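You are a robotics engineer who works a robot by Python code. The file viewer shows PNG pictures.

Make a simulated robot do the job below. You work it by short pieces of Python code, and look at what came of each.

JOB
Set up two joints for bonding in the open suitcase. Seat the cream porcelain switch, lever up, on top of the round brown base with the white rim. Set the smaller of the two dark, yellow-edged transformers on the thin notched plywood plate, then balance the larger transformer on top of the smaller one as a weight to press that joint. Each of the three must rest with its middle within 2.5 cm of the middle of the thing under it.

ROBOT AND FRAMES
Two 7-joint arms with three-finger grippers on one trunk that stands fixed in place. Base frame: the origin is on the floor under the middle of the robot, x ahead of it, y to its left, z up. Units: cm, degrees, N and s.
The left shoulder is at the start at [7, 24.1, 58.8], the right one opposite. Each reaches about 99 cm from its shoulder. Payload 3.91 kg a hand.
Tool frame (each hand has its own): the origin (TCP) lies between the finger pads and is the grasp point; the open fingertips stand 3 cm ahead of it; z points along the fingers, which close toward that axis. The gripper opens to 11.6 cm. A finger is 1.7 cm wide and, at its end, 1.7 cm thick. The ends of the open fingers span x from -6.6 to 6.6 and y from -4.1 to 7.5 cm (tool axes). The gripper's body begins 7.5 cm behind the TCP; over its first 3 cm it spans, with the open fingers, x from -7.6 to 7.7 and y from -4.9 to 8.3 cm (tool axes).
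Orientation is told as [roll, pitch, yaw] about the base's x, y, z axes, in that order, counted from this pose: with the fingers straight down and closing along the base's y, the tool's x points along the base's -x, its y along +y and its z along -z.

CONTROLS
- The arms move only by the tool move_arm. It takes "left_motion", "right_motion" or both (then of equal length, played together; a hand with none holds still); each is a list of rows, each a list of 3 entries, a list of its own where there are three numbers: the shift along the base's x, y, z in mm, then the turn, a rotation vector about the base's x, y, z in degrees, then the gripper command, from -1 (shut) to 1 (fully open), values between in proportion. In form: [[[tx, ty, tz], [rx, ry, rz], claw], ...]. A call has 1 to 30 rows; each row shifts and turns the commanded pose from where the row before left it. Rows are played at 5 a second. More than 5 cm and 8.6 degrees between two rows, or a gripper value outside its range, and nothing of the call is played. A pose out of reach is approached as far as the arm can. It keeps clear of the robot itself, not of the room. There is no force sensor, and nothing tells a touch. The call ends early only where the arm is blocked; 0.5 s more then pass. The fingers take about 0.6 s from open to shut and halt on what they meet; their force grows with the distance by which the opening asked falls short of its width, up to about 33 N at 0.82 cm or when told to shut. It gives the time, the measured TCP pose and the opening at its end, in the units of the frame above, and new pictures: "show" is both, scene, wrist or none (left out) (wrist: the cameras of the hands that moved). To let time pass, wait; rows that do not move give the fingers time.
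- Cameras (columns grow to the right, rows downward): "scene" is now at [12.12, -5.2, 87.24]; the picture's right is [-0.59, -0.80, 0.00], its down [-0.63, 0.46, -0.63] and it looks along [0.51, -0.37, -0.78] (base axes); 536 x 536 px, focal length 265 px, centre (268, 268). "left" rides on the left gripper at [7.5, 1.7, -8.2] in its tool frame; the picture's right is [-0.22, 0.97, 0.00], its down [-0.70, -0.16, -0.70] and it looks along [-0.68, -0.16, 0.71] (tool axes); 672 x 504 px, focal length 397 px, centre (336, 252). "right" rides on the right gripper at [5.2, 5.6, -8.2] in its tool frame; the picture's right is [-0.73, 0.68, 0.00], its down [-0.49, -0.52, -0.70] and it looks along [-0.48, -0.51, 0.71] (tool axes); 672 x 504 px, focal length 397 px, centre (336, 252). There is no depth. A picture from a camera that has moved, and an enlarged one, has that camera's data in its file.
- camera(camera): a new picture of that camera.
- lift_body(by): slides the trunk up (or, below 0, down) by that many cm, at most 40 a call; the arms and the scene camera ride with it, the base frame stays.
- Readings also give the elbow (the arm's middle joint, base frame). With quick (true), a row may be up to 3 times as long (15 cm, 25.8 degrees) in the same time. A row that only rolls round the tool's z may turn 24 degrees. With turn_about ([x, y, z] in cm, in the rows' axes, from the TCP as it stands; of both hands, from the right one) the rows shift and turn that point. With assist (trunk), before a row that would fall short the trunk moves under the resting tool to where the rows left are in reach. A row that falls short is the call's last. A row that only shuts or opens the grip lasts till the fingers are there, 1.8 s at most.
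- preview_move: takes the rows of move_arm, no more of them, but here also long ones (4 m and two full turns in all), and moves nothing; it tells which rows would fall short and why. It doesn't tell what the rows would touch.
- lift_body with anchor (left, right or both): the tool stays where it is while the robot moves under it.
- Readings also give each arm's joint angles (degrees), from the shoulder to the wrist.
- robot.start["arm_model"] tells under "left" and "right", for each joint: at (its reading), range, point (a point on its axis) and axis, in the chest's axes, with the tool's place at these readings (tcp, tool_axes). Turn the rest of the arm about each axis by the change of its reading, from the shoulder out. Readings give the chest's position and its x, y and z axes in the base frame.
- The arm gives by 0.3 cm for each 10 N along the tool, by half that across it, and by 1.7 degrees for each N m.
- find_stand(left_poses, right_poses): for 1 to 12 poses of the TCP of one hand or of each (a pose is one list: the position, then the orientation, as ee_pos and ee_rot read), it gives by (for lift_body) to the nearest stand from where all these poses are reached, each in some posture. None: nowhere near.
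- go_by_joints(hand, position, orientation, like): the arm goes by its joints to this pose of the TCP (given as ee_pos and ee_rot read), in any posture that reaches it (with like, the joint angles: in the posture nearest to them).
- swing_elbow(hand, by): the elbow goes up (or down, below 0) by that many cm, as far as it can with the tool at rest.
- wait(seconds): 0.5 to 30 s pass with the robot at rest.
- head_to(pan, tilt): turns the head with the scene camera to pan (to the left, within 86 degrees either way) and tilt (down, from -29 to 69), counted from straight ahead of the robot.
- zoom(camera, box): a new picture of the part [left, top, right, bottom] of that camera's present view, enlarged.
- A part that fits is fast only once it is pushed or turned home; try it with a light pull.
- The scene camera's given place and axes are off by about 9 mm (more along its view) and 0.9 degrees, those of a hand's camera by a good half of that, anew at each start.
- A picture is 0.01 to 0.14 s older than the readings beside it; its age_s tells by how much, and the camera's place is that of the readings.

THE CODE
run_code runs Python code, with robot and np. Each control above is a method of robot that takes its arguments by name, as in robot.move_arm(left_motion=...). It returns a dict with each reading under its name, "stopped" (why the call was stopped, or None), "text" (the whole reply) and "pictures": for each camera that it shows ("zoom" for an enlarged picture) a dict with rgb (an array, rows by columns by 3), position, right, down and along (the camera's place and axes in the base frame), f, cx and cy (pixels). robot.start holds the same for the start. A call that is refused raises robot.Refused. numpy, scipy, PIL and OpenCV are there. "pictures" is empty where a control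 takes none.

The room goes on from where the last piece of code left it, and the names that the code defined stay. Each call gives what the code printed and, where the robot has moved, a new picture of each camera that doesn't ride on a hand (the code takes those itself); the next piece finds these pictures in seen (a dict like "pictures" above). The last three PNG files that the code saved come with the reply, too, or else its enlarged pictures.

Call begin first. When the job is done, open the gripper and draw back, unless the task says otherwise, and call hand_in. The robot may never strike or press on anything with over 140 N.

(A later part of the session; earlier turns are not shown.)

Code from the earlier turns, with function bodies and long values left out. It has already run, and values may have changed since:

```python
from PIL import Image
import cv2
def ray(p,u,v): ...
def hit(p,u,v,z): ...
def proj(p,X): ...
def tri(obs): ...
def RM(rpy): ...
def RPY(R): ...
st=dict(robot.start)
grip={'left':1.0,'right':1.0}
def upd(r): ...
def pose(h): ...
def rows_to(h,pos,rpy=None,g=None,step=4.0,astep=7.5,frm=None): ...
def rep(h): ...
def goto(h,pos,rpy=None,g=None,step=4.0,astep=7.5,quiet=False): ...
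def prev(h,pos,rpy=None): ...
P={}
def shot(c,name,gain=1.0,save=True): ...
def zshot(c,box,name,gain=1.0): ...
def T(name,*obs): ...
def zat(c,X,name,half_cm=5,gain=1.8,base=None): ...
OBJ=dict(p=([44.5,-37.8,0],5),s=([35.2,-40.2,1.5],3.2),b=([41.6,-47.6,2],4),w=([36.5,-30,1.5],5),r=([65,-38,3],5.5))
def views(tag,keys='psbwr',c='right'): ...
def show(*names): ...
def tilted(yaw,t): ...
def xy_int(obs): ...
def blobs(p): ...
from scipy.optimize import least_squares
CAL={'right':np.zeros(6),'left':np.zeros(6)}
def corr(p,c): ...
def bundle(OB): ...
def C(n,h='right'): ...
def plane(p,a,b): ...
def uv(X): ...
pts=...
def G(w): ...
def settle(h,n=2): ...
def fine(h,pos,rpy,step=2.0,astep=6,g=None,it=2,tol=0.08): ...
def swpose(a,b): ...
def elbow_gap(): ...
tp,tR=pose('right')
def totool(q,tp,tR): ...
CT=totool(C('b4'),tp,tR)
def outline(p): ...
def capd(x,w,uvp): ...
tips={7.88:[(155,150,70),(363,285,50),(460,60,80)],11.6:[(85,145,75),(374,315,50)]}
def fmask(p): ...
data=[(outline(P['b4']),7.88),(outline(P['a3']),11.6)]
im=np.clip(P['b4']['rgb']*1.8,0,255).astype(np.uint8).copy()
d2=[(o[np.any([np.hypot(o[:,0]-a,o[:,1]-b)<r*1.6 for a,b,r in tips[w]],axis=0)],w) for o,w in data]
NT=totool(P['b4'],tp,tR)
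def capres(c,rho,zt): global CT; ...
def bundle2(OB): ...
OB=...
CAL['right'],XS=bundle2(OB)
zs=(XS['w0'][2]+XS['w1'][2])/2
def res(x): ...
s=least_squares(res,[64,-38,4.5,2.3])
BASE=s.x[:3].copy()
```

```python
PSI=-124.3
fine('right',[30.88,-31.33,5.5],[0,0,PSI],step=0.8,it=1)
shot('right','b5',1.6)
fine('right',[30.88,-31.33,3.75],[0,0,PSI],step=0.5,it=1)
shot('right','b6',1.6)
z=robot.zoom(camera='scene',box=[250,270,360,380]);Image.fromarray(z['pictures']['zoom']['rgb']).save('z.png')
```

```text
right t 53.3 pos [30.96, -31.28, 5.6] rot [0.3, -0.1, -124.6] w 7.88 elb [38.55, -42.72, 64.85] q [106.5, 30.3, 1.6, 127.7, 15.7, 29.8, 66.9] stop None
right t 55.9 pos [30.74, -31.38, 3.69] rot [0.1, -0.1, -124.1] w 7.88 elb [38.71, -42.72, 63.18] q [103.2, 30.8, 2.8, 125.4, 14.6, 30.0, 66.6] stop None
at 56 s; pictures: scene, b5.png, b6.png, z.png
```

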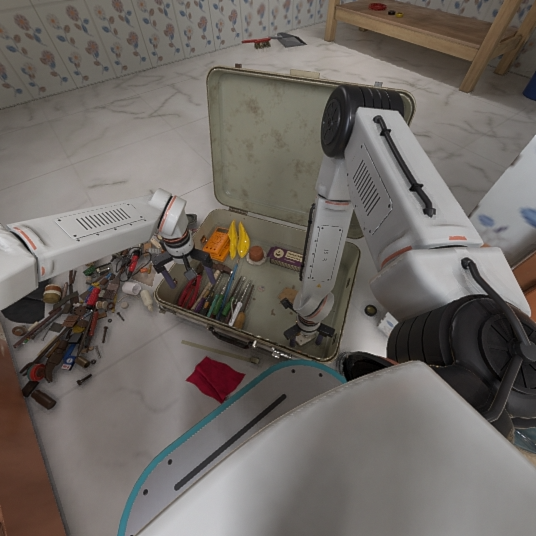

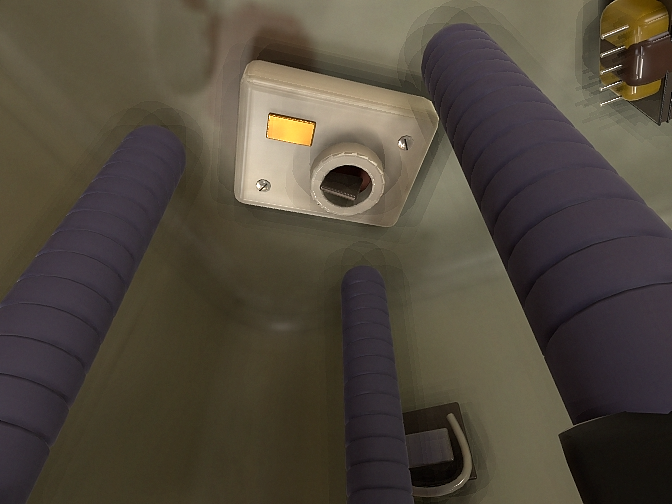

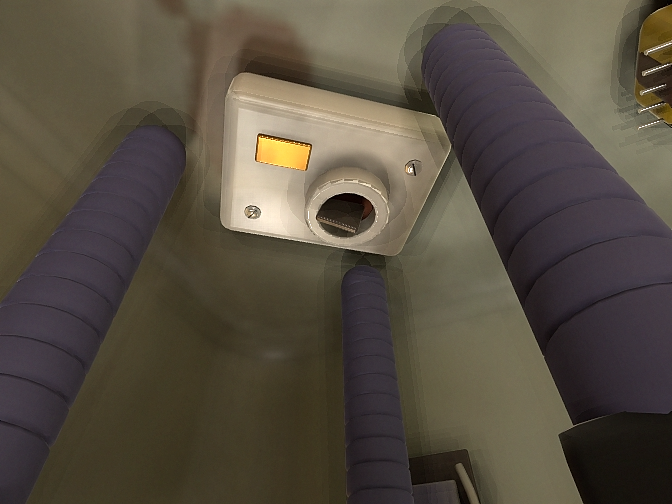

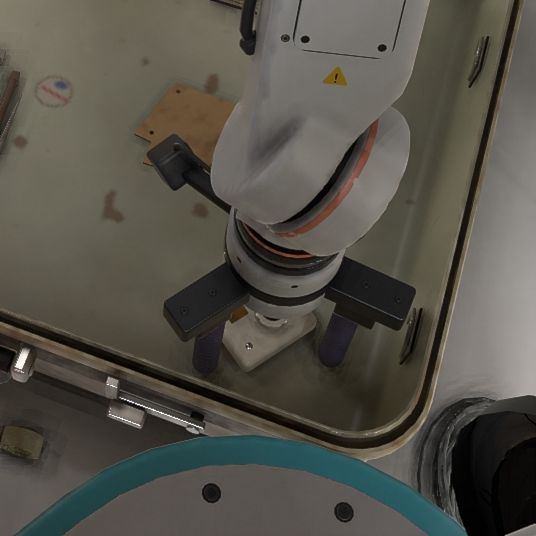

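```python
def setw(h,ws,hold=2):
    rows=[[[0,0,0],[0,0,0],G(w)] for w in ws]+[[[0,0,0],[0,0,0],G(ws[-1])]]*hold
    grip[h]=G(ws[-1]);upd(robot.move_arm(**{h+'_motion':rows}));rep(h)
setw('right',[7.0,6.4,5.9])
setw('right',[5.5,5.1,4.7])
shot('right','b7',1.6)
G7=pose('right')
```

```text
right t 57.7 pos [30.77, -31.4, 3.68] rot [-0.2, -0.1, -124.0] w 5.9 elb [38.78, -43.01, 63.02] q [103.2, 30.8, 2.7, 125.2, 14.9, 29.5, 66.6] stop None
right t 59.5 pos [30.8, -31.43, 3.73] rot [-0.4, -0.1, -124.1] w 5.45 elb [38.78, -43.01, 63.02] q [103.3, 30.7, 2.7, 125.1, 15.2, 29.0, 66.6] stop None
at 60 s; pictures: scene, b7.png
```

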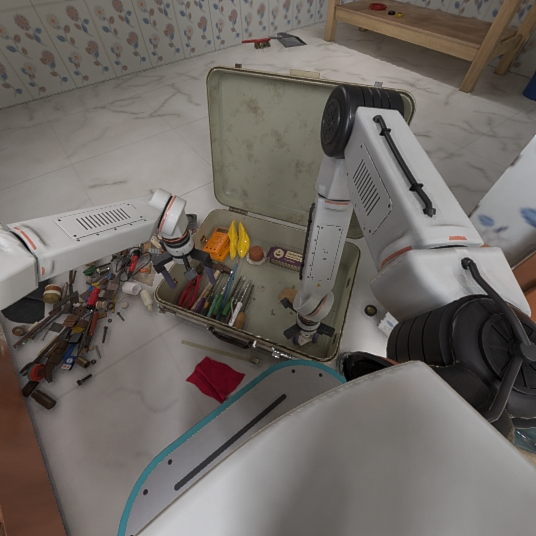

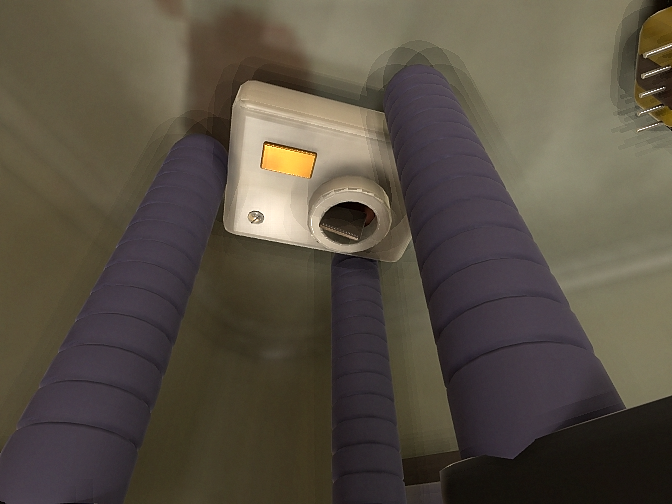

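```python
goto('right',[30.85,-31.4,6.0],[0,0,PSI],step=0.6);settle('right')
shot('right','b8',1.6)
goto('right',[33,-32,11],[0,0,PSI],step=1.5);settle('right');print(elbow_gap())
shot('right','b9',1.6)
```

```text
right t 60.7 pos [30.79, -31.32, 5.89] rot [0.0, 0.0, -124.6] w 5.45 elb [38.28, -42.69, 65.24] q [107.5, 30.7, 1.1, 128.5, 16.1, 29.4, 66.4] stop None
right t 62.4 pos [33.18, -32.23, 11.17] rot [0.2, 0.3, -124.3] w 5.45 elb [37.4, -41.25, 71.58] q [118.5, 27.1, -3.7, 132.1, 22.7, 22.3, 65.8] stop None
22.385765566538034
at 63 s; pictures: scene, b8.png, b9.png
```

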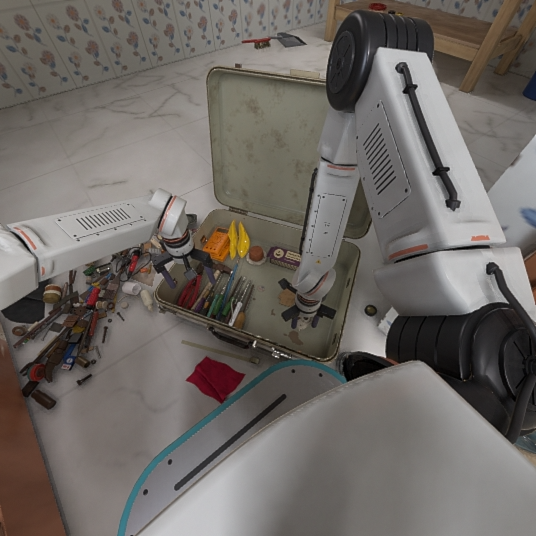

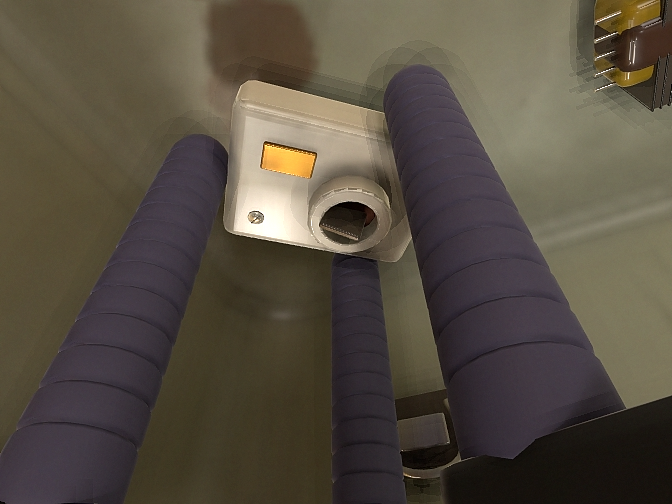

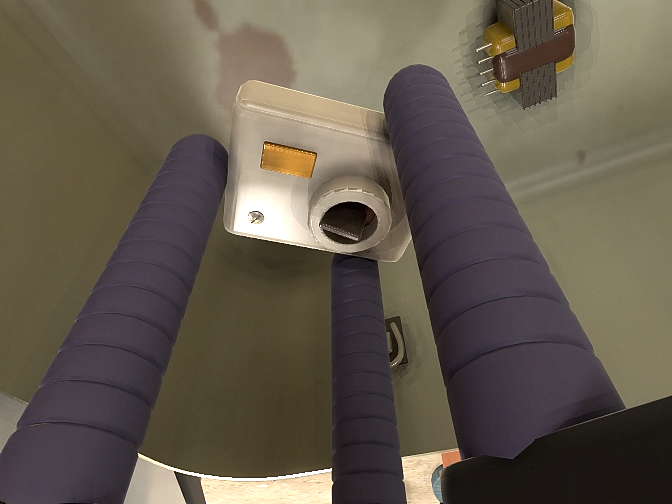

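```python
goto('right',[40,-33,14],[0,0,-100],step=2)
goto('right',[55,-33,13],[0,0,-30],step=2,astep=5)
settle('right')
p=shot('right','c1',1.6);print(proj(C('c1'),BASE))
```

```text
right t 64.4 pos [39.94, -32.85, 14.06] rot [0.1, -0.1, -99.9] w 5.45 elb [38.5, -33.55, 75.78] q [123.5, 14.1, -7.4, 125.8, 22.9, 4.8, 58.8] stop None
right t 67.6 pos [55.02, -33.23, 12.77] rot [-0.1, 0.1, -30.0] w 5.45 elb [40.99, -31.6, 72.25] q [116.5, 11.2, -3.5, 99.7, -1.9, -18.6, 29.4] stop None
[528.07 240.71]
at 68 s; pictures: scene, c1.png
```

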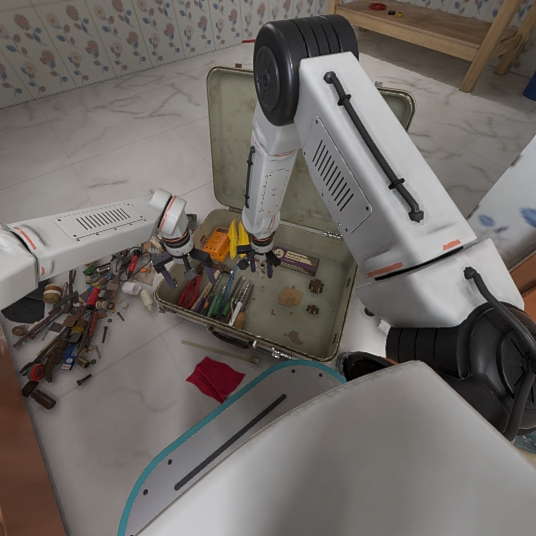

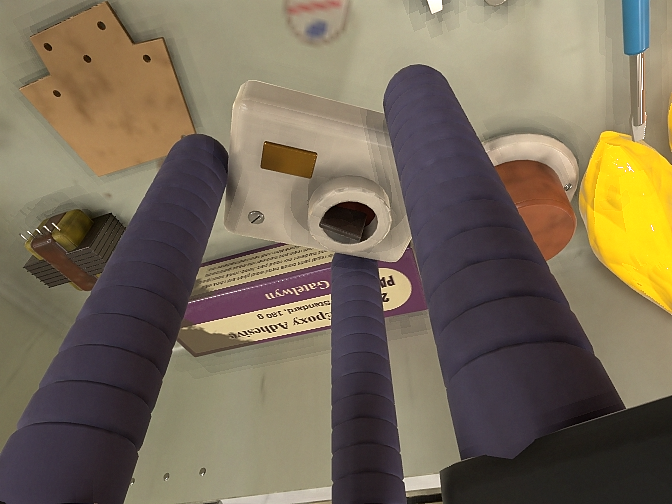

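```python
CT=corr(NT,CAL['right'])
def pred(pos,rpy,X): return proj(CT,RM(rpy).T@(np.array(X)-pos))
for pos,y in [([60,-36,13],-87),([63,-36,13],-87),([64,-33,13],-87),([63,-33,14],-87),([54,-33,10.5],30),([52,-34,10.5],35),([52,-33,10.5],40),([60,-35,13],-40)]:
    print(pos,y,pred(pos,[0,0,y],BASE),pred(pos,[0,0,y],XS['r0']),pred(pos,[0,0,y],XS['r1']))
```

```text
[60, -36, 13] -87 [505.94   9.22] [445.17  70.95] [ 529.65 -123.33]
[63, -36, 13] -87 [433.77  71.47] [394.49 114.01] [456.43 -49.78]
[64, -33, 13] -87 [453.72 138.99] [413.74 163.08] [473.49  30.77]
[63, -33, 14] -87 [468.05 113.18] [425.44 142.52] [487.36   6.75]
[54, -33, 10.5] 30 [310.06 344.46] [268.26 278.68] [347.94 319.06]
[52, -34, 10.5] 35 [314.33 358.37] [276.91 292.77] [347.13 333.57]
[52, -33, 10.5] 40 [277.26 358.81] [243.68 291.05] [312.56 335.38]
[60, -35, 13] -40 [469.  173.6] [393.73 166.04] [518.86 108.29]
at 68 s; pictures: none, as the robot has not moved
```

```python
goto('right',[52,-33,12],[0,0,40],step=2,astep=5)
goto('right',[52.5,-33,10.5],[0,0,40],step=1);settle('right')
OBJ['r']=(BASE-[0,0,1],4.5)
views('c2','r')
im=np.array(Image.open('c2r.png'))
pp=np.array([proj(C('c2r'),BASE+2.34*np.array([np.cos(t),np.sin(t),0])) for t in np.linspace(0,6.283,30)])
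for u,v in pp: cv2.circle(im,(int(u),int(v)),1,(0,255,0),-1)
Image.fromarray(im).save('c2r.png');print(proj(C('c2r'),XS['r0']),proj(C('c2r'),XS['r1']))
```

```text
right t 71.5 pos [52.09, -32.91, 12.09] rot [0.3, -0.1, 40.1] w 5.45 elb [39.65, -36.19, 72.06] q [117.2, 19.3, 1.7, 104.7, -38.0, -17.2, -10.9] stop None
right t 72.3 pos [52.31, -33.03, 10.35] rot [-0.1, -0.1, 39.8] w 5.45 elb [40.47, -35.66, 70.37] q [114.4, 18.7, 1.9, 102.6, -38.2, -16.1, -11.0] stop None
[178.74  59.34] [435.86 225.15]
at 73 s; pictures: scene, c2.png, c2r.png
```

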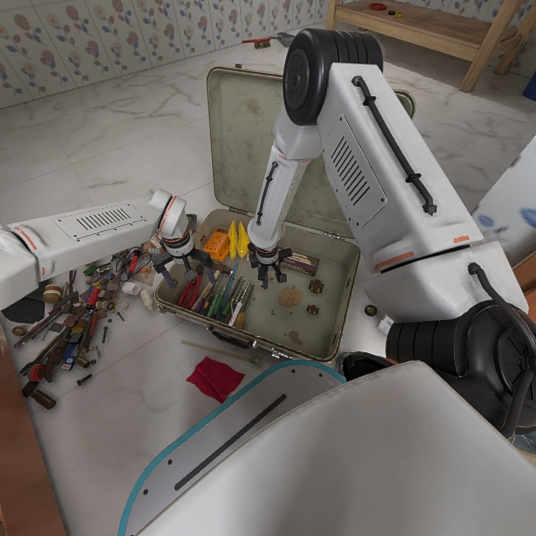

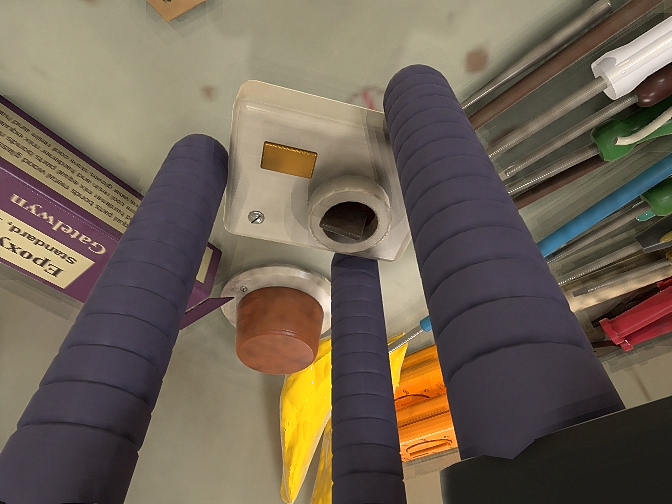

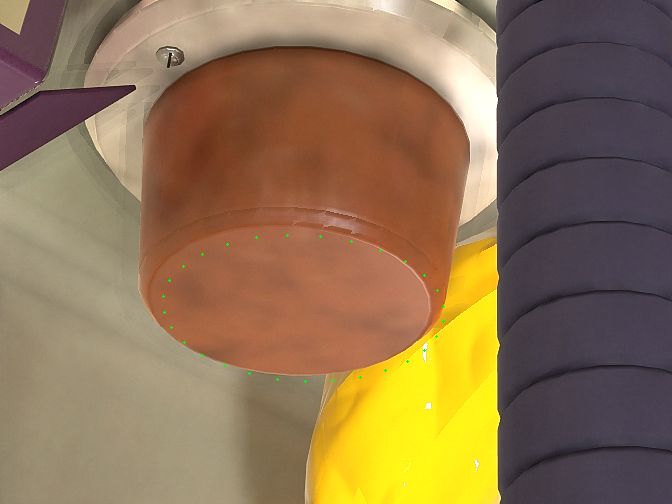

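```python
pts['c2r']=[(150,293),(165,260),(200,237),(270,223),(340,233),(400,262),(429,305),(410,345),(300,373),(200,354)]
s=least_squares(res,[64,-38,4.5,2.3]);print('base',s.x,np.abs(s.fun).mean());BASE=s.x[:3].copy()
print(tri([(C('a6r'),227,316),(C('a7r'),400,316),(C('a1r'),192,243),(C('c2r'),170,56)]))
# switch in the tool frame
zt=3.72-zs
a=hit(CT,256,217,zt);l1=hit(CT,311,178,zt-0.1);l2=hit(CT,317,153,zt-.1);print(a,l1,l2)
e=[hit(CT,u,v,zt+0.15) for u,v in[(232,232),(392,260),(224,222),(234,108),(245,100),(380,128),(409,240)]];print(np.array(e))
b6=[hit(CT,u,v,zt) for u,v in[(252,212),(413,168)]];print(b6,(b6[0]+b6[1])/2)
```

```text
base [ 66.94 -38.24   4.77   2.37] 0.12021616362385193
(array([ 64.02, -40.01,   1.53]), [array([0.4, 4.9]), array([-0.9,  2.3]), array([-3.8, -6.2]), array([5.8, 3.6])])
[ 0.97 -1.96  1.77] [0.69 0.28 1.67] [1.08 0.98 1.67]
[[ 1.12 -3.09  1.92]
 [-3.64 -0.52  1.92]
 [ 1.54 -2.9   1.92]
 [ 3.32  0.43  1.92]
 [ 3.23  0.78  1.92]
 [ 0.27  2.51  1.92]
 [-3.35  0.48  1.92]]
[array([ 1.17, -1.88,  1.77]), array([-1.21,  2.36,  1.77])] [-0.02  0.24  1.77]
at 73 s; pictures: none, as the robot has not moved
```

```python
ims=[]
for n in['a7','a6']:
    im=np.clip(P[n]['rgb']*1.6,0,255).astype(np.uint8).copy()
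    for psi,col in((33,(0,255,0)),(-87+60,(0,0,255))):
        for a in(90,210,330):
            for r in (3.6,4.5):
                X=BASE+np.array([r*np.cos(np.radians(a+psi)),r*np.sin(np.radians(a+psi)),0.9]);u,v=proj(C(n),X)
                cv2.circle(im,(int(u),int(v)),int(396*.85/np.linalg.norm(X-C(n)['position'])),col,1)
    ims.append(im)
Image.fromarray(np.hstack(ims)).save('f.png')
```

```text
at 73 s; pictures: f.png
```

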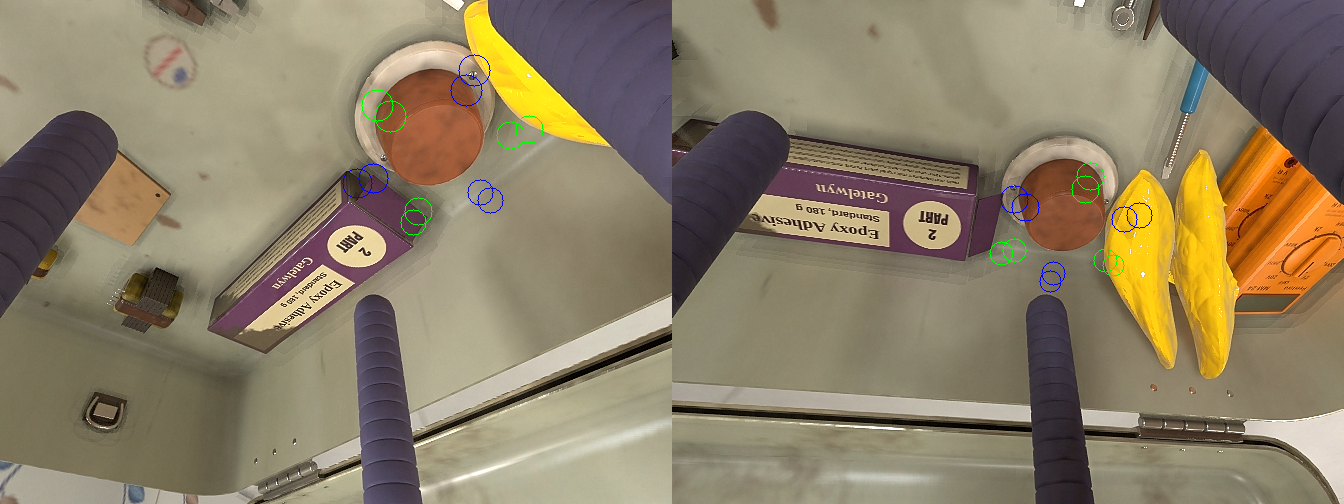

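```python
PSI=18
off=RM([0,0,PSI])@np.array([-0.22,0.15,0]); tgt=BASE-off; print(tgt)
goto('right',[56,-34,12.5],[0,0,PSI],step=1.5,astep=5)
goto('right',[tgt[0],tgt[1],12.5],[0,0,PSI],step=1.5)
fine('right',[tgt[0],tgt[1],9.5],[0,0,PSI],step=0.8,it=1)
shot('right','c3',1.6)
z=robot.zoom(camera='scene',box=[205,185,305,285]);Image.fromarray(z['pictures']['zoom']['rgb']).save('z.png')
```

```text
[ 66.78 -38.45   4.77]
right t 74.3 pos [56.08, -34.09, 12.63] rot [0.0, -0.2, 18.0] w 5.45 elb [40.07, -35.88, 71.16] q [115.7, 18.8, 2.1, 97.5, -25.5, -22.2, 1.1] stop None
right t 76.4 pos [67.0, -38.36, 12.58] rot [0.2, 0.0, 18.0] w 5.45 elb [40.84, -38.17, 64.88] q [105.2, 23.4, 10.9, 70.7, -17.0, -42.9, -3.7] stop None
right t 79.0 pos [66.56, -38.53, 9.48] rot [-0.3, -0.3, 18.0] w 5.45 elb [41.45, -37.98, 62.52] q [101.2, 23.0, 11.4, 68.2, -17.3, -40.7, -4.9] stop None
at 79 s; pictures: scene, c3.png, z.png
```

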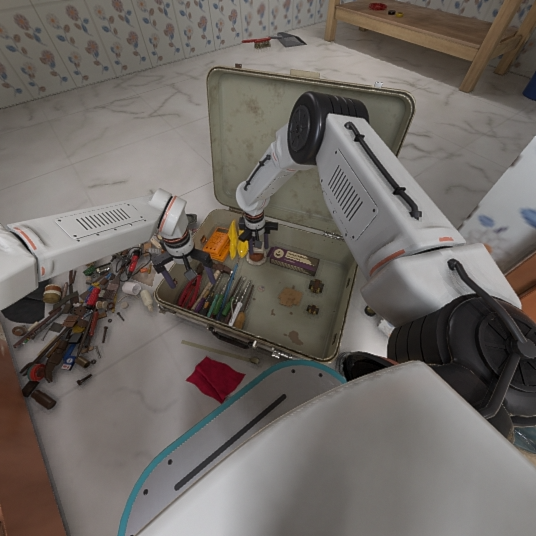

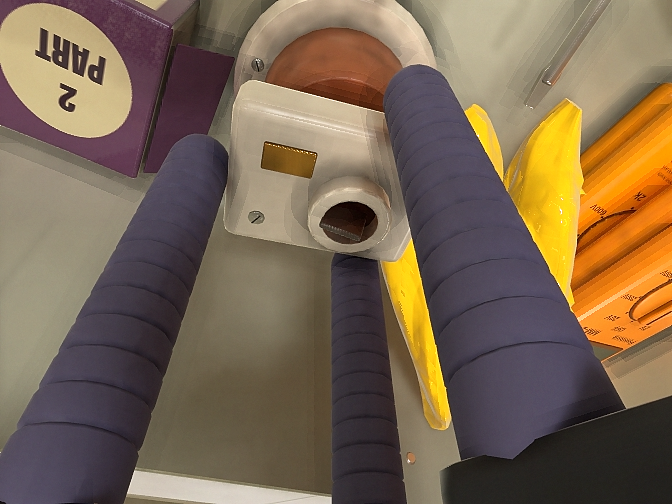

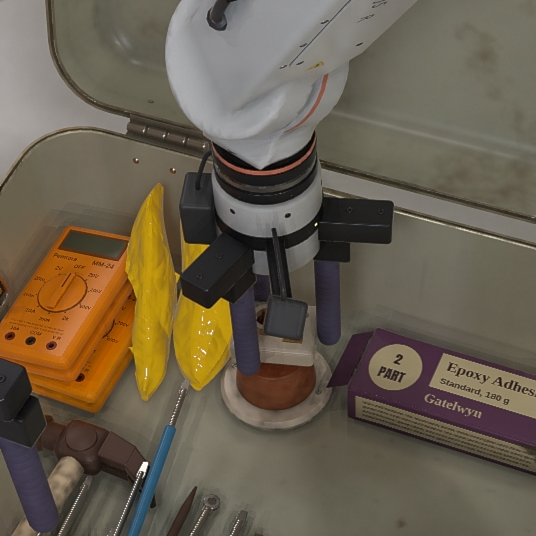

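```python
print(proj(C('c3'),XS['r0']), hit(C('c3'),258,65,1.5), XS['r0'])
def rel(h,d,n=1,hold=2):
    d=np.array(d,float)*10/n
    r=upd(robot.move_arm(**{h+'_motion':[[list(map(float,d)),[0,0,0],grip[h]]]*n+[[[0,0,0],[0,0,0],grip[h]]]*hold}));print(st[h+'_ee_pos'],st[h+'_ee_rot'],st[h+'_grip_width'],r['stopped']);return r
rel('right',[0.1,0.05,-1.0],3)
def feat(n):
    # plate-independent check: where the rim's screw is in the picture
    p=shot('right',n,1.6);return p
for i in range(4):
    rel('right',[0,0,-0.17]);feat('c4%d'%i)
show('c41','c43')
```

```text
[260.99  65.6 ] [ 63.96 -40.05   1.5 ] [ 64.03 -39.96   1.52]
[66.8, -38.17, 8.45] [-0.3, -0.3, 18.1] 5.45 None
[66.71, -38.23, 8.33] [-0.3, -0.3, 18.0] 5.45 None
[66.76, -38.17, 8.05] [-0.3, -0.3, 18.1] 5.45 None
[66.87, -38.41, 7.99] [-0.3, -0.3, 18.1] 5.45 None
[66.9, -38.37, 7.98] [-0.4, -0.2, 18.1] 5.45 None
at 83 s; pictures: scene, c42.png, c41.png, c43.png
```

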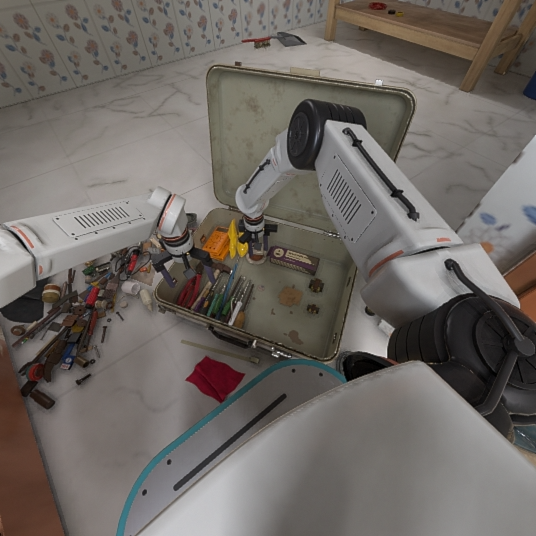

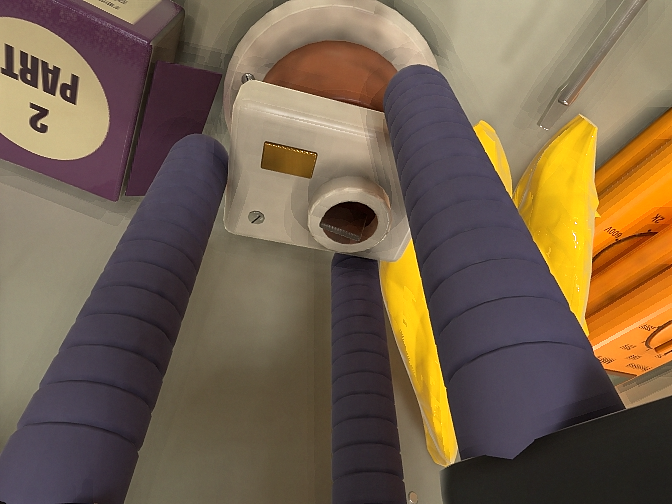

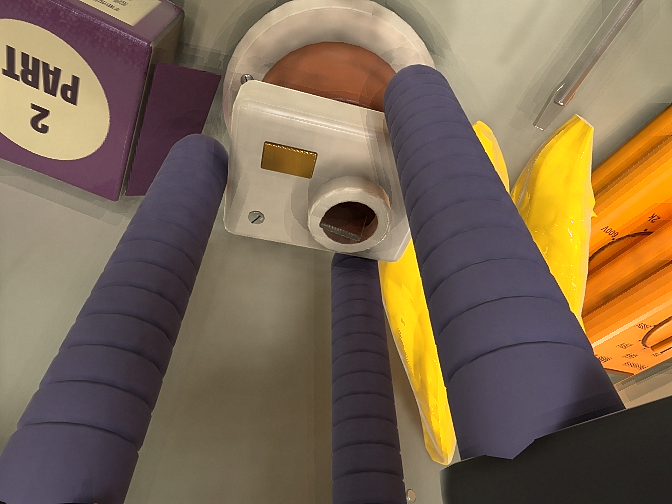

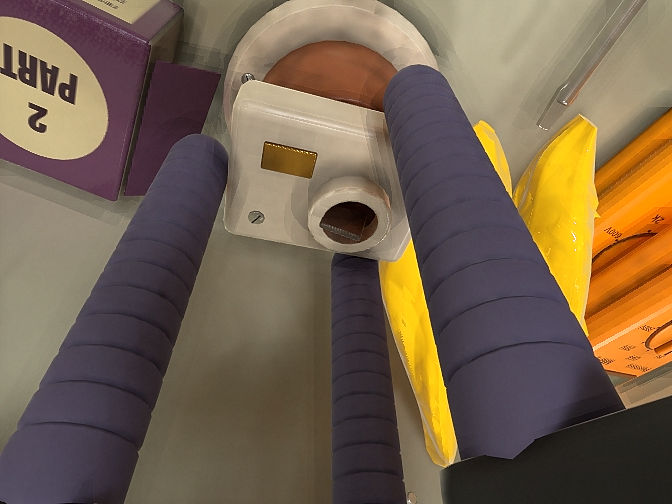

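```python
rel('right',[0,0,0.12])
setw('right',[5.1,5.5,5.9,6.4,7.0])
shot('right','c5',1.6)
rel('right',[0,0,2.0],4,0)
rel('right',[0,0,5.0],4,2)
setw('right',[9,11.6])
OBJ['r']=(BASE+[0,0,0.5],5)
goto('right',[62,-35,16],[0,0,10],step=2);settle('right')
views('c6','r')
```

```text
[66.9, -38.36, 7.99] [-0.4, -0.2, 18.1] 5.45 None
right t 86.2 pos [66.83, -38.45, 7.92] rot [-0.2, 0.0, 18.1] w 6.95 elb [41.16, -37.85, 60.81] q [99.2, 23.1, 12.8, 66.6, -18.5, -40.9, -4.2] stop None
[66.83, -38.37, 9.79] [-0.2, 0.0, 18.1] 6.95 None
[66.68, -38.58, 14.6] [-0.2, 0.0, 18.1] 6.95 None
right t 90.0 pos [66.84, -38.62, 14.6] rot [-0.1, -0.1, 18.1] w 11.61 elb [40.36, -38.75, 66.35] q [109.2, 24.1, 10.2, 73.9, -17.8, -43.9, -2.6] stop None
right t 91.3 pos [61.94, -34.99, 16.31] rot [-0.1, -0.4, 10.2] w 11.61 elb [39.64, -36.45, 71.73] q [117.2, 19.7, 4.4, 88.9, -18.2, -34.0, 6.5] stop None
at 92 s; pictures: scene, c5.png, c6.png, c6r.png
```

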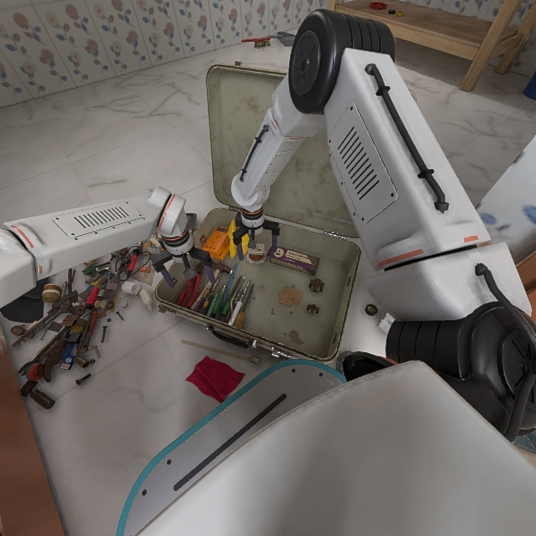

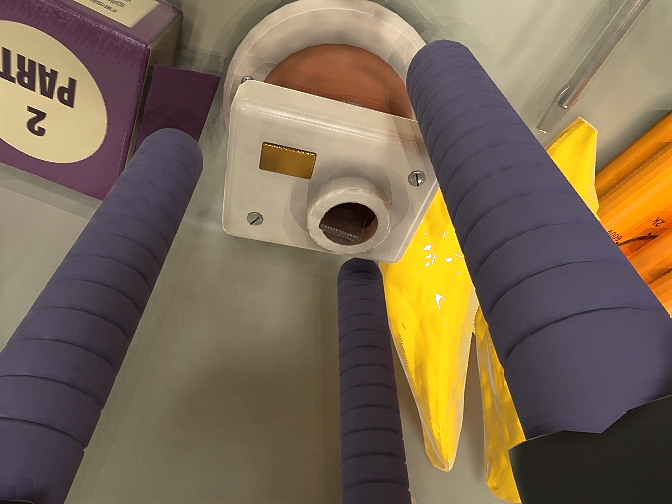

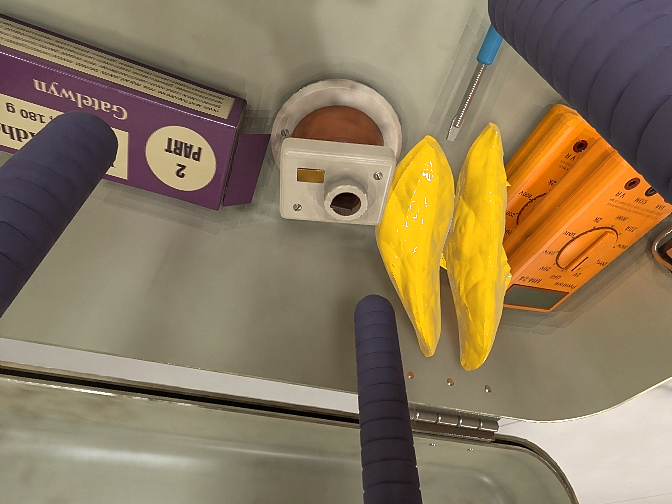

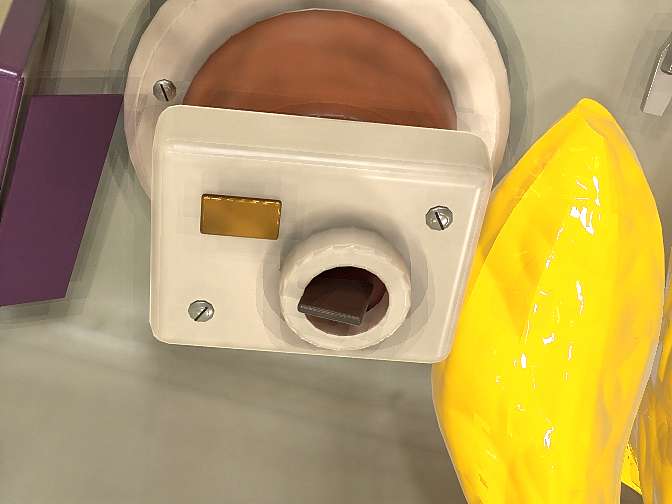

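```python
print('switch on base',swpose(hit(C('c6r'),201,311,6.22),hit(C('c6r'),439,218,6.22)),BASE,hit(C('c6r'),164,90,1.5))
poly=np.array([hit(C('a1p'),u,v,0.74) for u,v in[(163,153),(274,172),(320,87),(551,131),(519,232),(583,254),(423,481),(108,419)]])[:,:2]
x,y=poly.T;cr=x*np.roll(y,-1)-np.roll(x,-1)*y;cen=np.array([((x+np.roll(x,-1))*cr).sum(),((y+np.roll(y,-1))*cr).sum()])/(3*cr.sum())
print(poly,'centroid',cen,'minrect',cv2.minAreaRect(poly.astype(np.float32)),'aabb',(poly.max(0)+poly.min(0))/2)
def tfit(c):
    c=np.array(c);L=(c[0]+c[1]-c[2]-c[3])/2;W=(c[1]+c[2]-c[0]-c[3])/2
    return c[:4].mean(0),np.linalg.norm(L),np.linalg.norm(W),np.degrees(np.arctan2(L[1],L[0])),np.degrees(np.arctan2(W[1],W[0]))
print(tfit([XS['s%d'%i] for i in range(4)]),tfit([XS['b%d'%i] for i in range(4)]))
goto('right',[50,-36,17],[0,0,-10],step=2.5,g=G(7.0))
fine('right',[37,-40,14],[0,0,-28],step=2,it=0);print(elbow_gap())
views('d1','s')
```

```text
switch on base (array([ 66.83, -38.16,   6.22]), np.float64(136.45681005128975), np.float64(4.835846234861438), np.float64(4.841392046009333)) [ 66.94 -38.24   4.77] [ 64.16 -39.95   1.5 ]
[[ 40.54 -37.54]
 [ 42.22 -36.45]
 [ 41.72 -34.92]
 [ 45.25 -32.69]
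 [ 46.31 -34.19]
 [ 47.52 -33.65]
 [ 49.12 -38.75]
 [ 43.41 -42.04]] centroid [ 44.89 -37.34] minrect ((44.98604965209961, -37.1093635559082), (7.979222297668457, 7.193848133087158), 32.27654266357422) aabb [ 44.83 -37.36]
(array([ 35.92, -40.04,   2.74]), np.float64(4.019136739605522), np.float64(1.2682538431073618), np.float64(32.32992400866561), np.float64(-57.238006345812344)) (array([ 41.87, -46.89,   3.9 ]), np.float64(4.983529192039252), np.float64(1.9428355876874204), np.float64(31.821451619385147), np.float64(-57.81223382822941))
right t 93.7 pos [49.97, -36.09, 17.03] rot [0.0, 0.0, -9.8] w 6.94 elb [37.26, -35.52, 76.91] q [126.8, 17.2, -6.6, 111.7, -15.9, -16.1, 15.6] stop None
right t 96.1 pos [36.98, -39.72, 13.91] rot [0.1, -0.2, -28.0] w 6.94 elb [36.44, -38.68, 76.09] q [125.9, 21.8, -16.2, 126.6, -16.3, 4.7, 14.9] stop None
23.213272065781677
at 96 s; pictures: scene, d1.png, d1s.png
```

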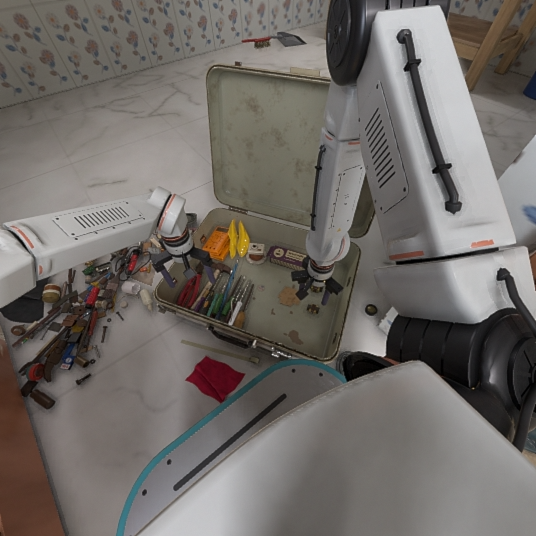

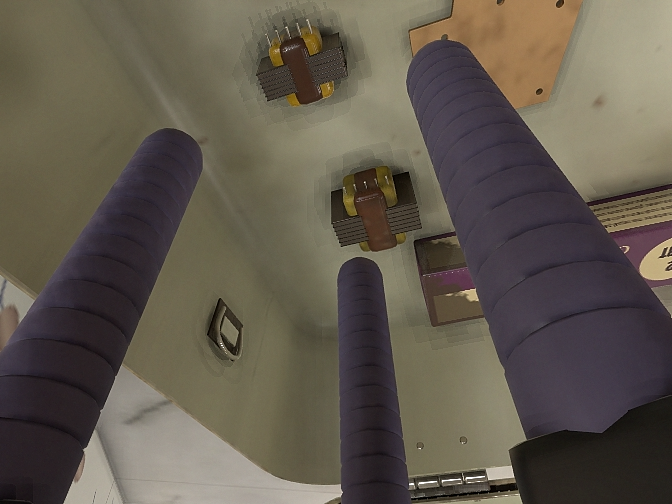

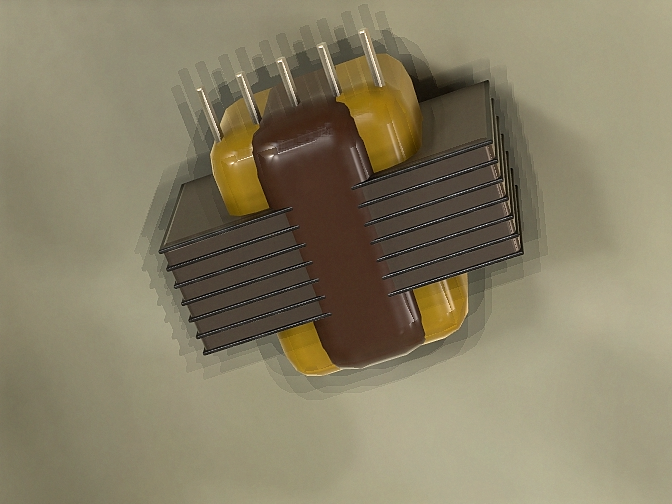

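```python
SM=tfit([hit(C('d1s'),u,v,2.74) for u,v in[(494,141),(521,252),(204,354),(161,251)]]);print(SM)
def loc(X,c,ang):
    a=np.radians(ang);d=np.array(X)-c;return np.array([d[0]*np.cos(a)+d[1]*np.sin(a),d[0]*np.sin(a)-d[1]*np.cos(a),X[2]])
c0=np.array([35.92,-40.04,0])
print('small band ends',[loc(hit(C('a2s'),u,v,2.45),c0,32.4) for u,v in[(447,315),(219,275)]])
c1=np.array([41.87,-46.89,0])
print('big band ends',[loc(hit(C('a4b'),u,v,3.5),c1,32) for u,v in[(484,265),(175,215)]])
PSI=-27.6
fine('right',[35.88,-39.97,9],[0,0,PSI],step=1.2,g=G(6.2),it=1);print(elbow_gap())
views('d2','s')
```

```text
(array([ 35.81, -39.98,   2.74]), np.float64(3.998994491889773), np.float64(1.2546158405694776), np.float64(32.00306867959851), np.float64(-59.47717640558073))
small band ends [array([0.26, 1.39, 2.45]), array([-0.16, -1.6 ,  2.45])]
big band ends [array([0.13, 2.55, 3.5 ]), array([-0.18, -2.2 ,  3.5 ])]
right t 98.9 pos [36.0, -39.95, 9.04] rot [-0.2, 0.3, -27.9] w 6.15 elb [38.54, -39.3, 70.84] q [116.9, 23.1, -13.9, 122.4, -17.0, 9.2, 13.5] stop None
24.452026500885363
at 99 s; pictures: scene, d2.png, d2s.png
```

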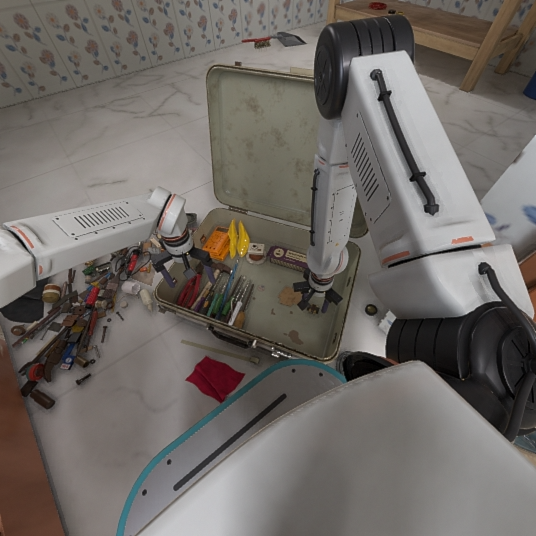

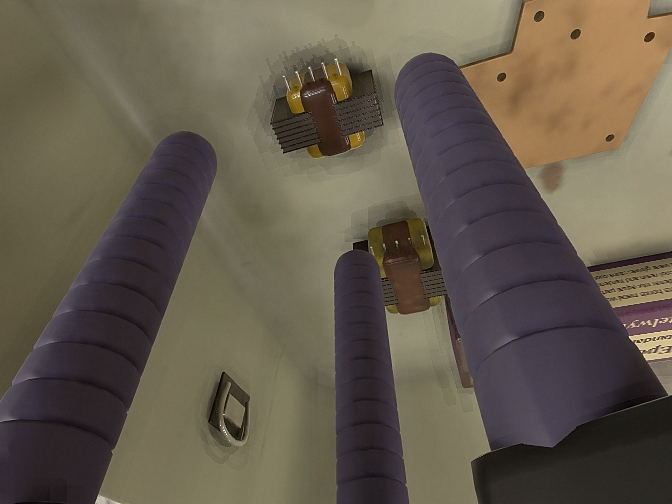

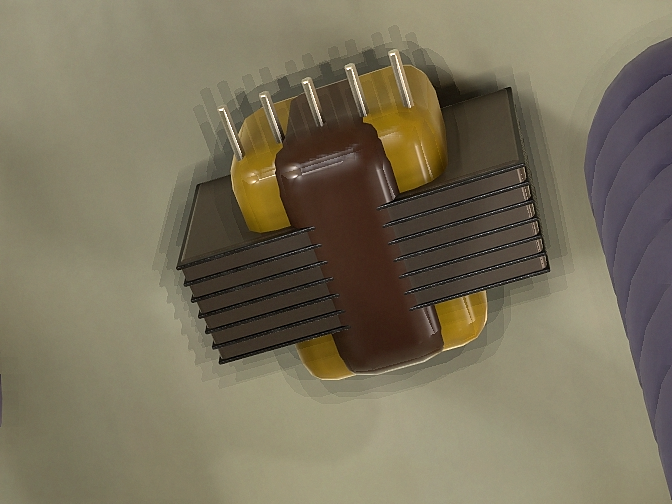

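```python
SM=tfit([hit(C('d2s'),u,v,2.74) for u,v in[(526,163),(549,270),(220,363),(177,269)]]);print(SM)
vdir=np.array([np.cos(np.radians(-57.6)),np.sin(np.radians(-57.6)),0])
ax=(SM[0]+[35.92,-40.04,2.74])/2-0.19*vdir;print(ax)
fine('right',[ax[0],ax[1],6.2],[0,0,PSI],step=0.7,it=0)
shot('right','d3',1.6)
z=robot.zoom(camera='scene',box=[265,250,365,350]);Image.fromarray(z['pictures']['zoom']['rgb']).save('z.png')
```

```text
(array([ 35.88, -39.95,   2.74]), np.float64(4.0377944943213215), np.float64(1.2665159757915645), np.float64(32.187619317084106), np.float64(-58.23822217415851))
[ 35.8  -39.83   2.74]
right t 100.7 pos [35.71, -39.91, 6.09] rot [0.0, -0.1, -27.4] w 6.15 elb [39.26, -39.5, 67.67] q [111.8, 24.1, -12.0, 119.6, -17.9, 12.0, 12.4] stop None
at 101 s; pictures: scene, d3.png, z.png
```

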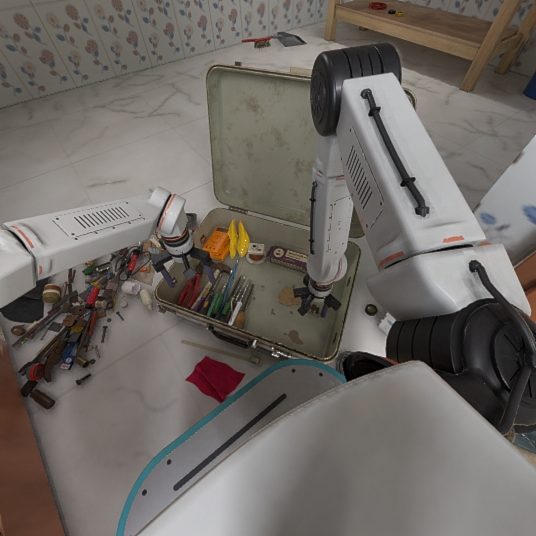

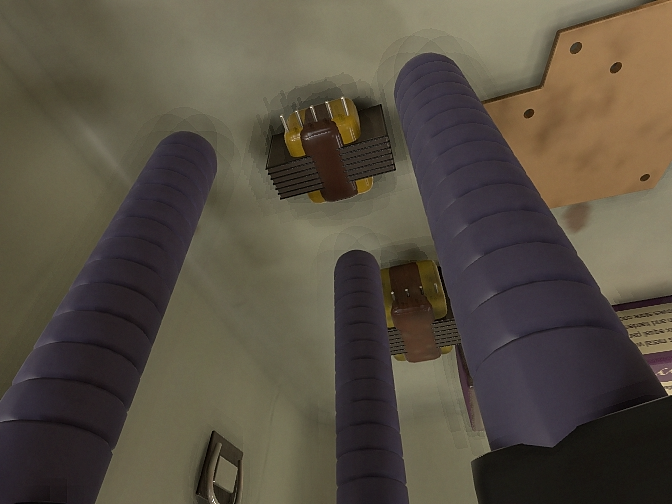

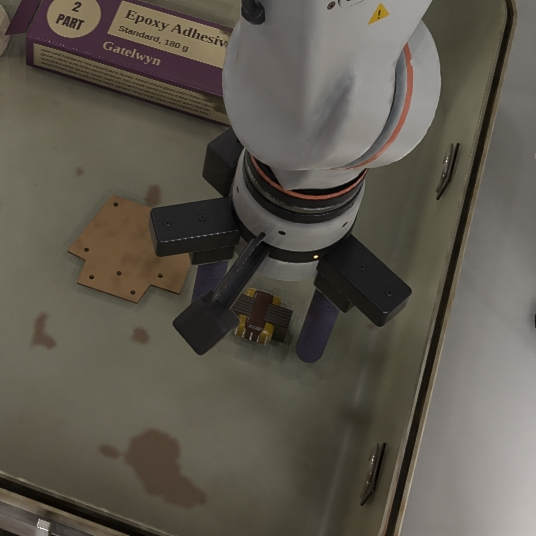

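```python
fine('right',[ax[0],ax[1],3.9],[0,0,PSI],step=0.6,it=1)
setw('right',[5.4,4.8,4.2])
shot('right','d4',1.6)
zshot('right',[220,90,444,258],'d4z',2.0)
tp,tR=pose('right')
```

```text
right t 103.3 pos [35.81, -39.82, 3.78] rot [0.2, 0.0, -28.0] w 6.15 elb [40.05, -39.16, 65.59] q [107.0, 23.5, -10.5, 116.0, -21.5, 13.0, 17.2] stop None
right t 105.1 pos [35.84, -39.83, 3.81] rot [0.2, 0.2, -27.9] w 4.17 elb [40.08, -39.81, 65.22] q [107.2, 23.8, -10.4, 115.9, -21.6, 12.4, 17.2] stop None
at 105 s; pictures: scene, d4.png, d4z.png
```

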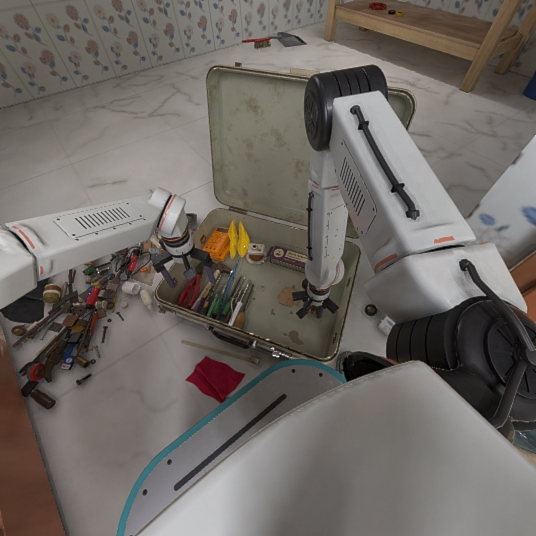

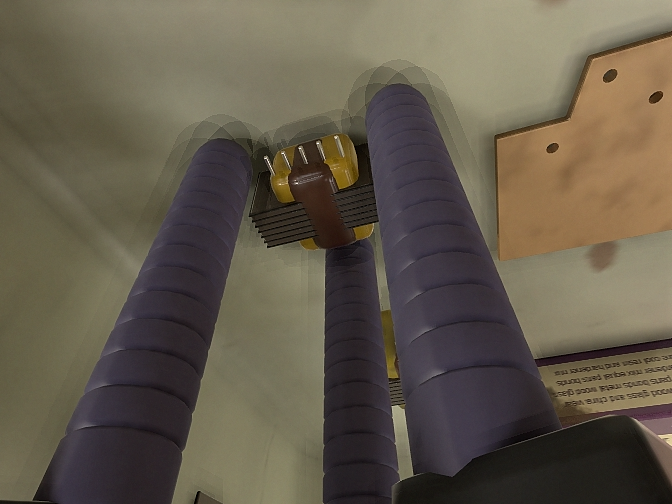

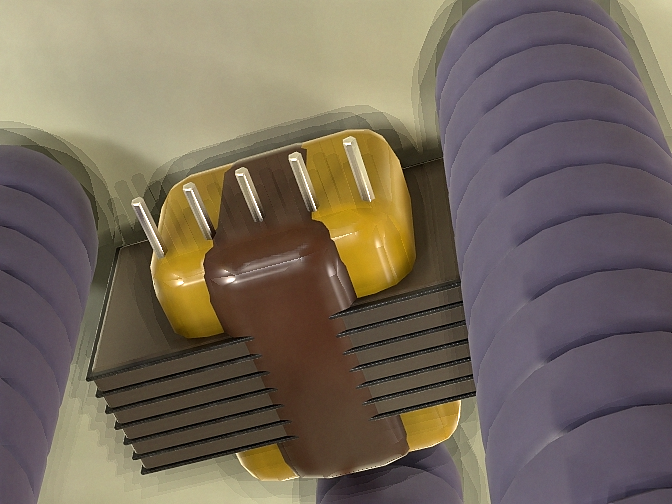

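```python
setw('right',[3.8,3.45,3.1,2.75])
shot('right','d5',1.6);G5=pose('right')
zshot('right',[220,100,444,268],'d5z',2.0)
```

```text
right t 106.9 pos [35.83, -39.82, 3.79] rot [-0.2, 0.2, -27.9] w 3.25 elb [40.2, -39.18, 65.14] q [107.0, 23.2, -10.5, 115.9, -21.2, 12.7, 17.3] stop None
at 107 s; pictures: scene, d5.png, d5z.png
```

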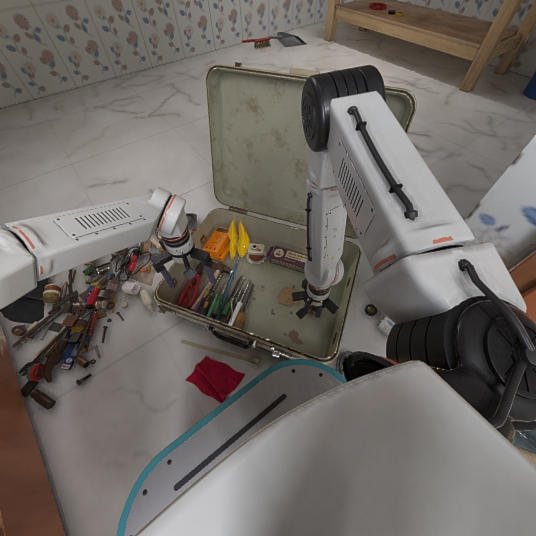

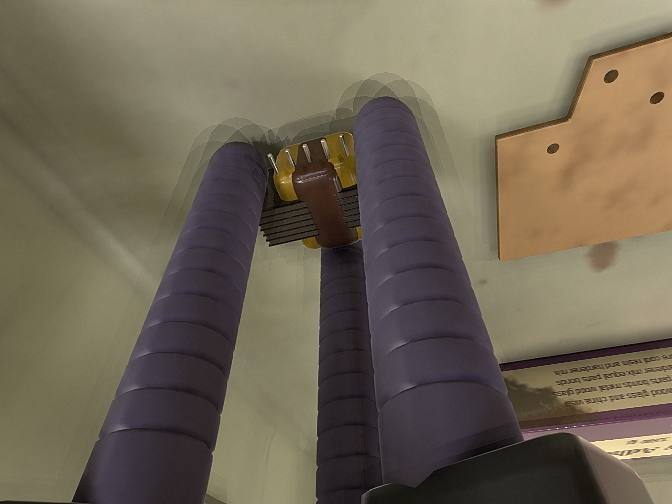

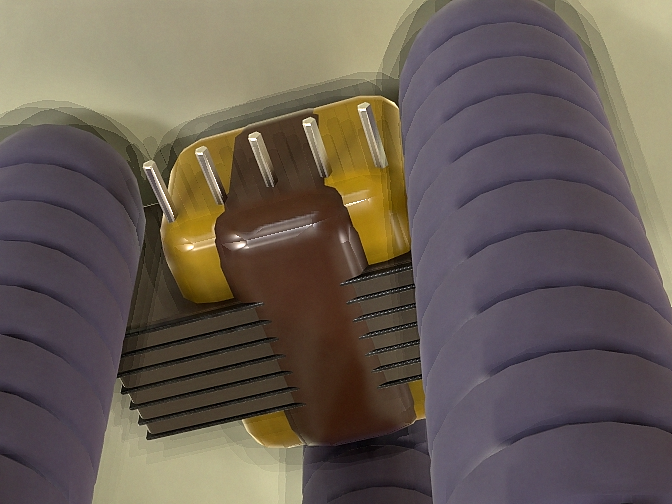

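```python
rel('right',[0,0,1.5],3)
zshot('right',[220,100,444,268],'d6z',2.0)
rel('right',[0,0,2.0],2)
PL=np.array([44.92,-37.27,0.74]);t=PL-0.17*vdir
fine('right',[t[0],t[1],7.3],[0,0,PSI],step=1.5,it=0)
fine('right',[t[0],t[1],5.2],[0,0,PSI],step=0.7,it=1)
shot('right','d7',1.6)
z=robot.zoom(camera='scene',box=[245,240,345,340]);Image.fromarray(z['pictures']['zoom']['rgb']).save('z.png')
print([proj(C('d7'),XS['h%d'%i]) for i in range(4)])
```

```text
[35.92, -39.78, 5.16] [-0.3, 0.2, -27.9] 3.25 None
[35.95, -39.63, 7.32] [-0.2, 0.2, -27.9] 3.25 None
right t 111.6 pos [44.61, -37.28, 7.34] rot [0.3, 0.1, -27.4] w 3.25 elb [40.06, -36.08, 68.77] q [112.6, 18.7, -6.9, 110.0, -14.5, -1.3, 22.6] stop None
right t 114.4 pos [44.84, -37.1, 5.03] rot [0.1, 0.2, -27.6] w 3.25 elb [41.37, -36.25, 66.73] q [108.9, 18.5, -5.9, 107.1, -14.2, -0.9, 22.7] stop None
[array([249.33, 139.49]), array([263.48,  73.96]), array([316.86,  94.22]), array([406.95, 203.55])]
at 114 s; pictures: scene, d6z.png, d7.png, z.png
```

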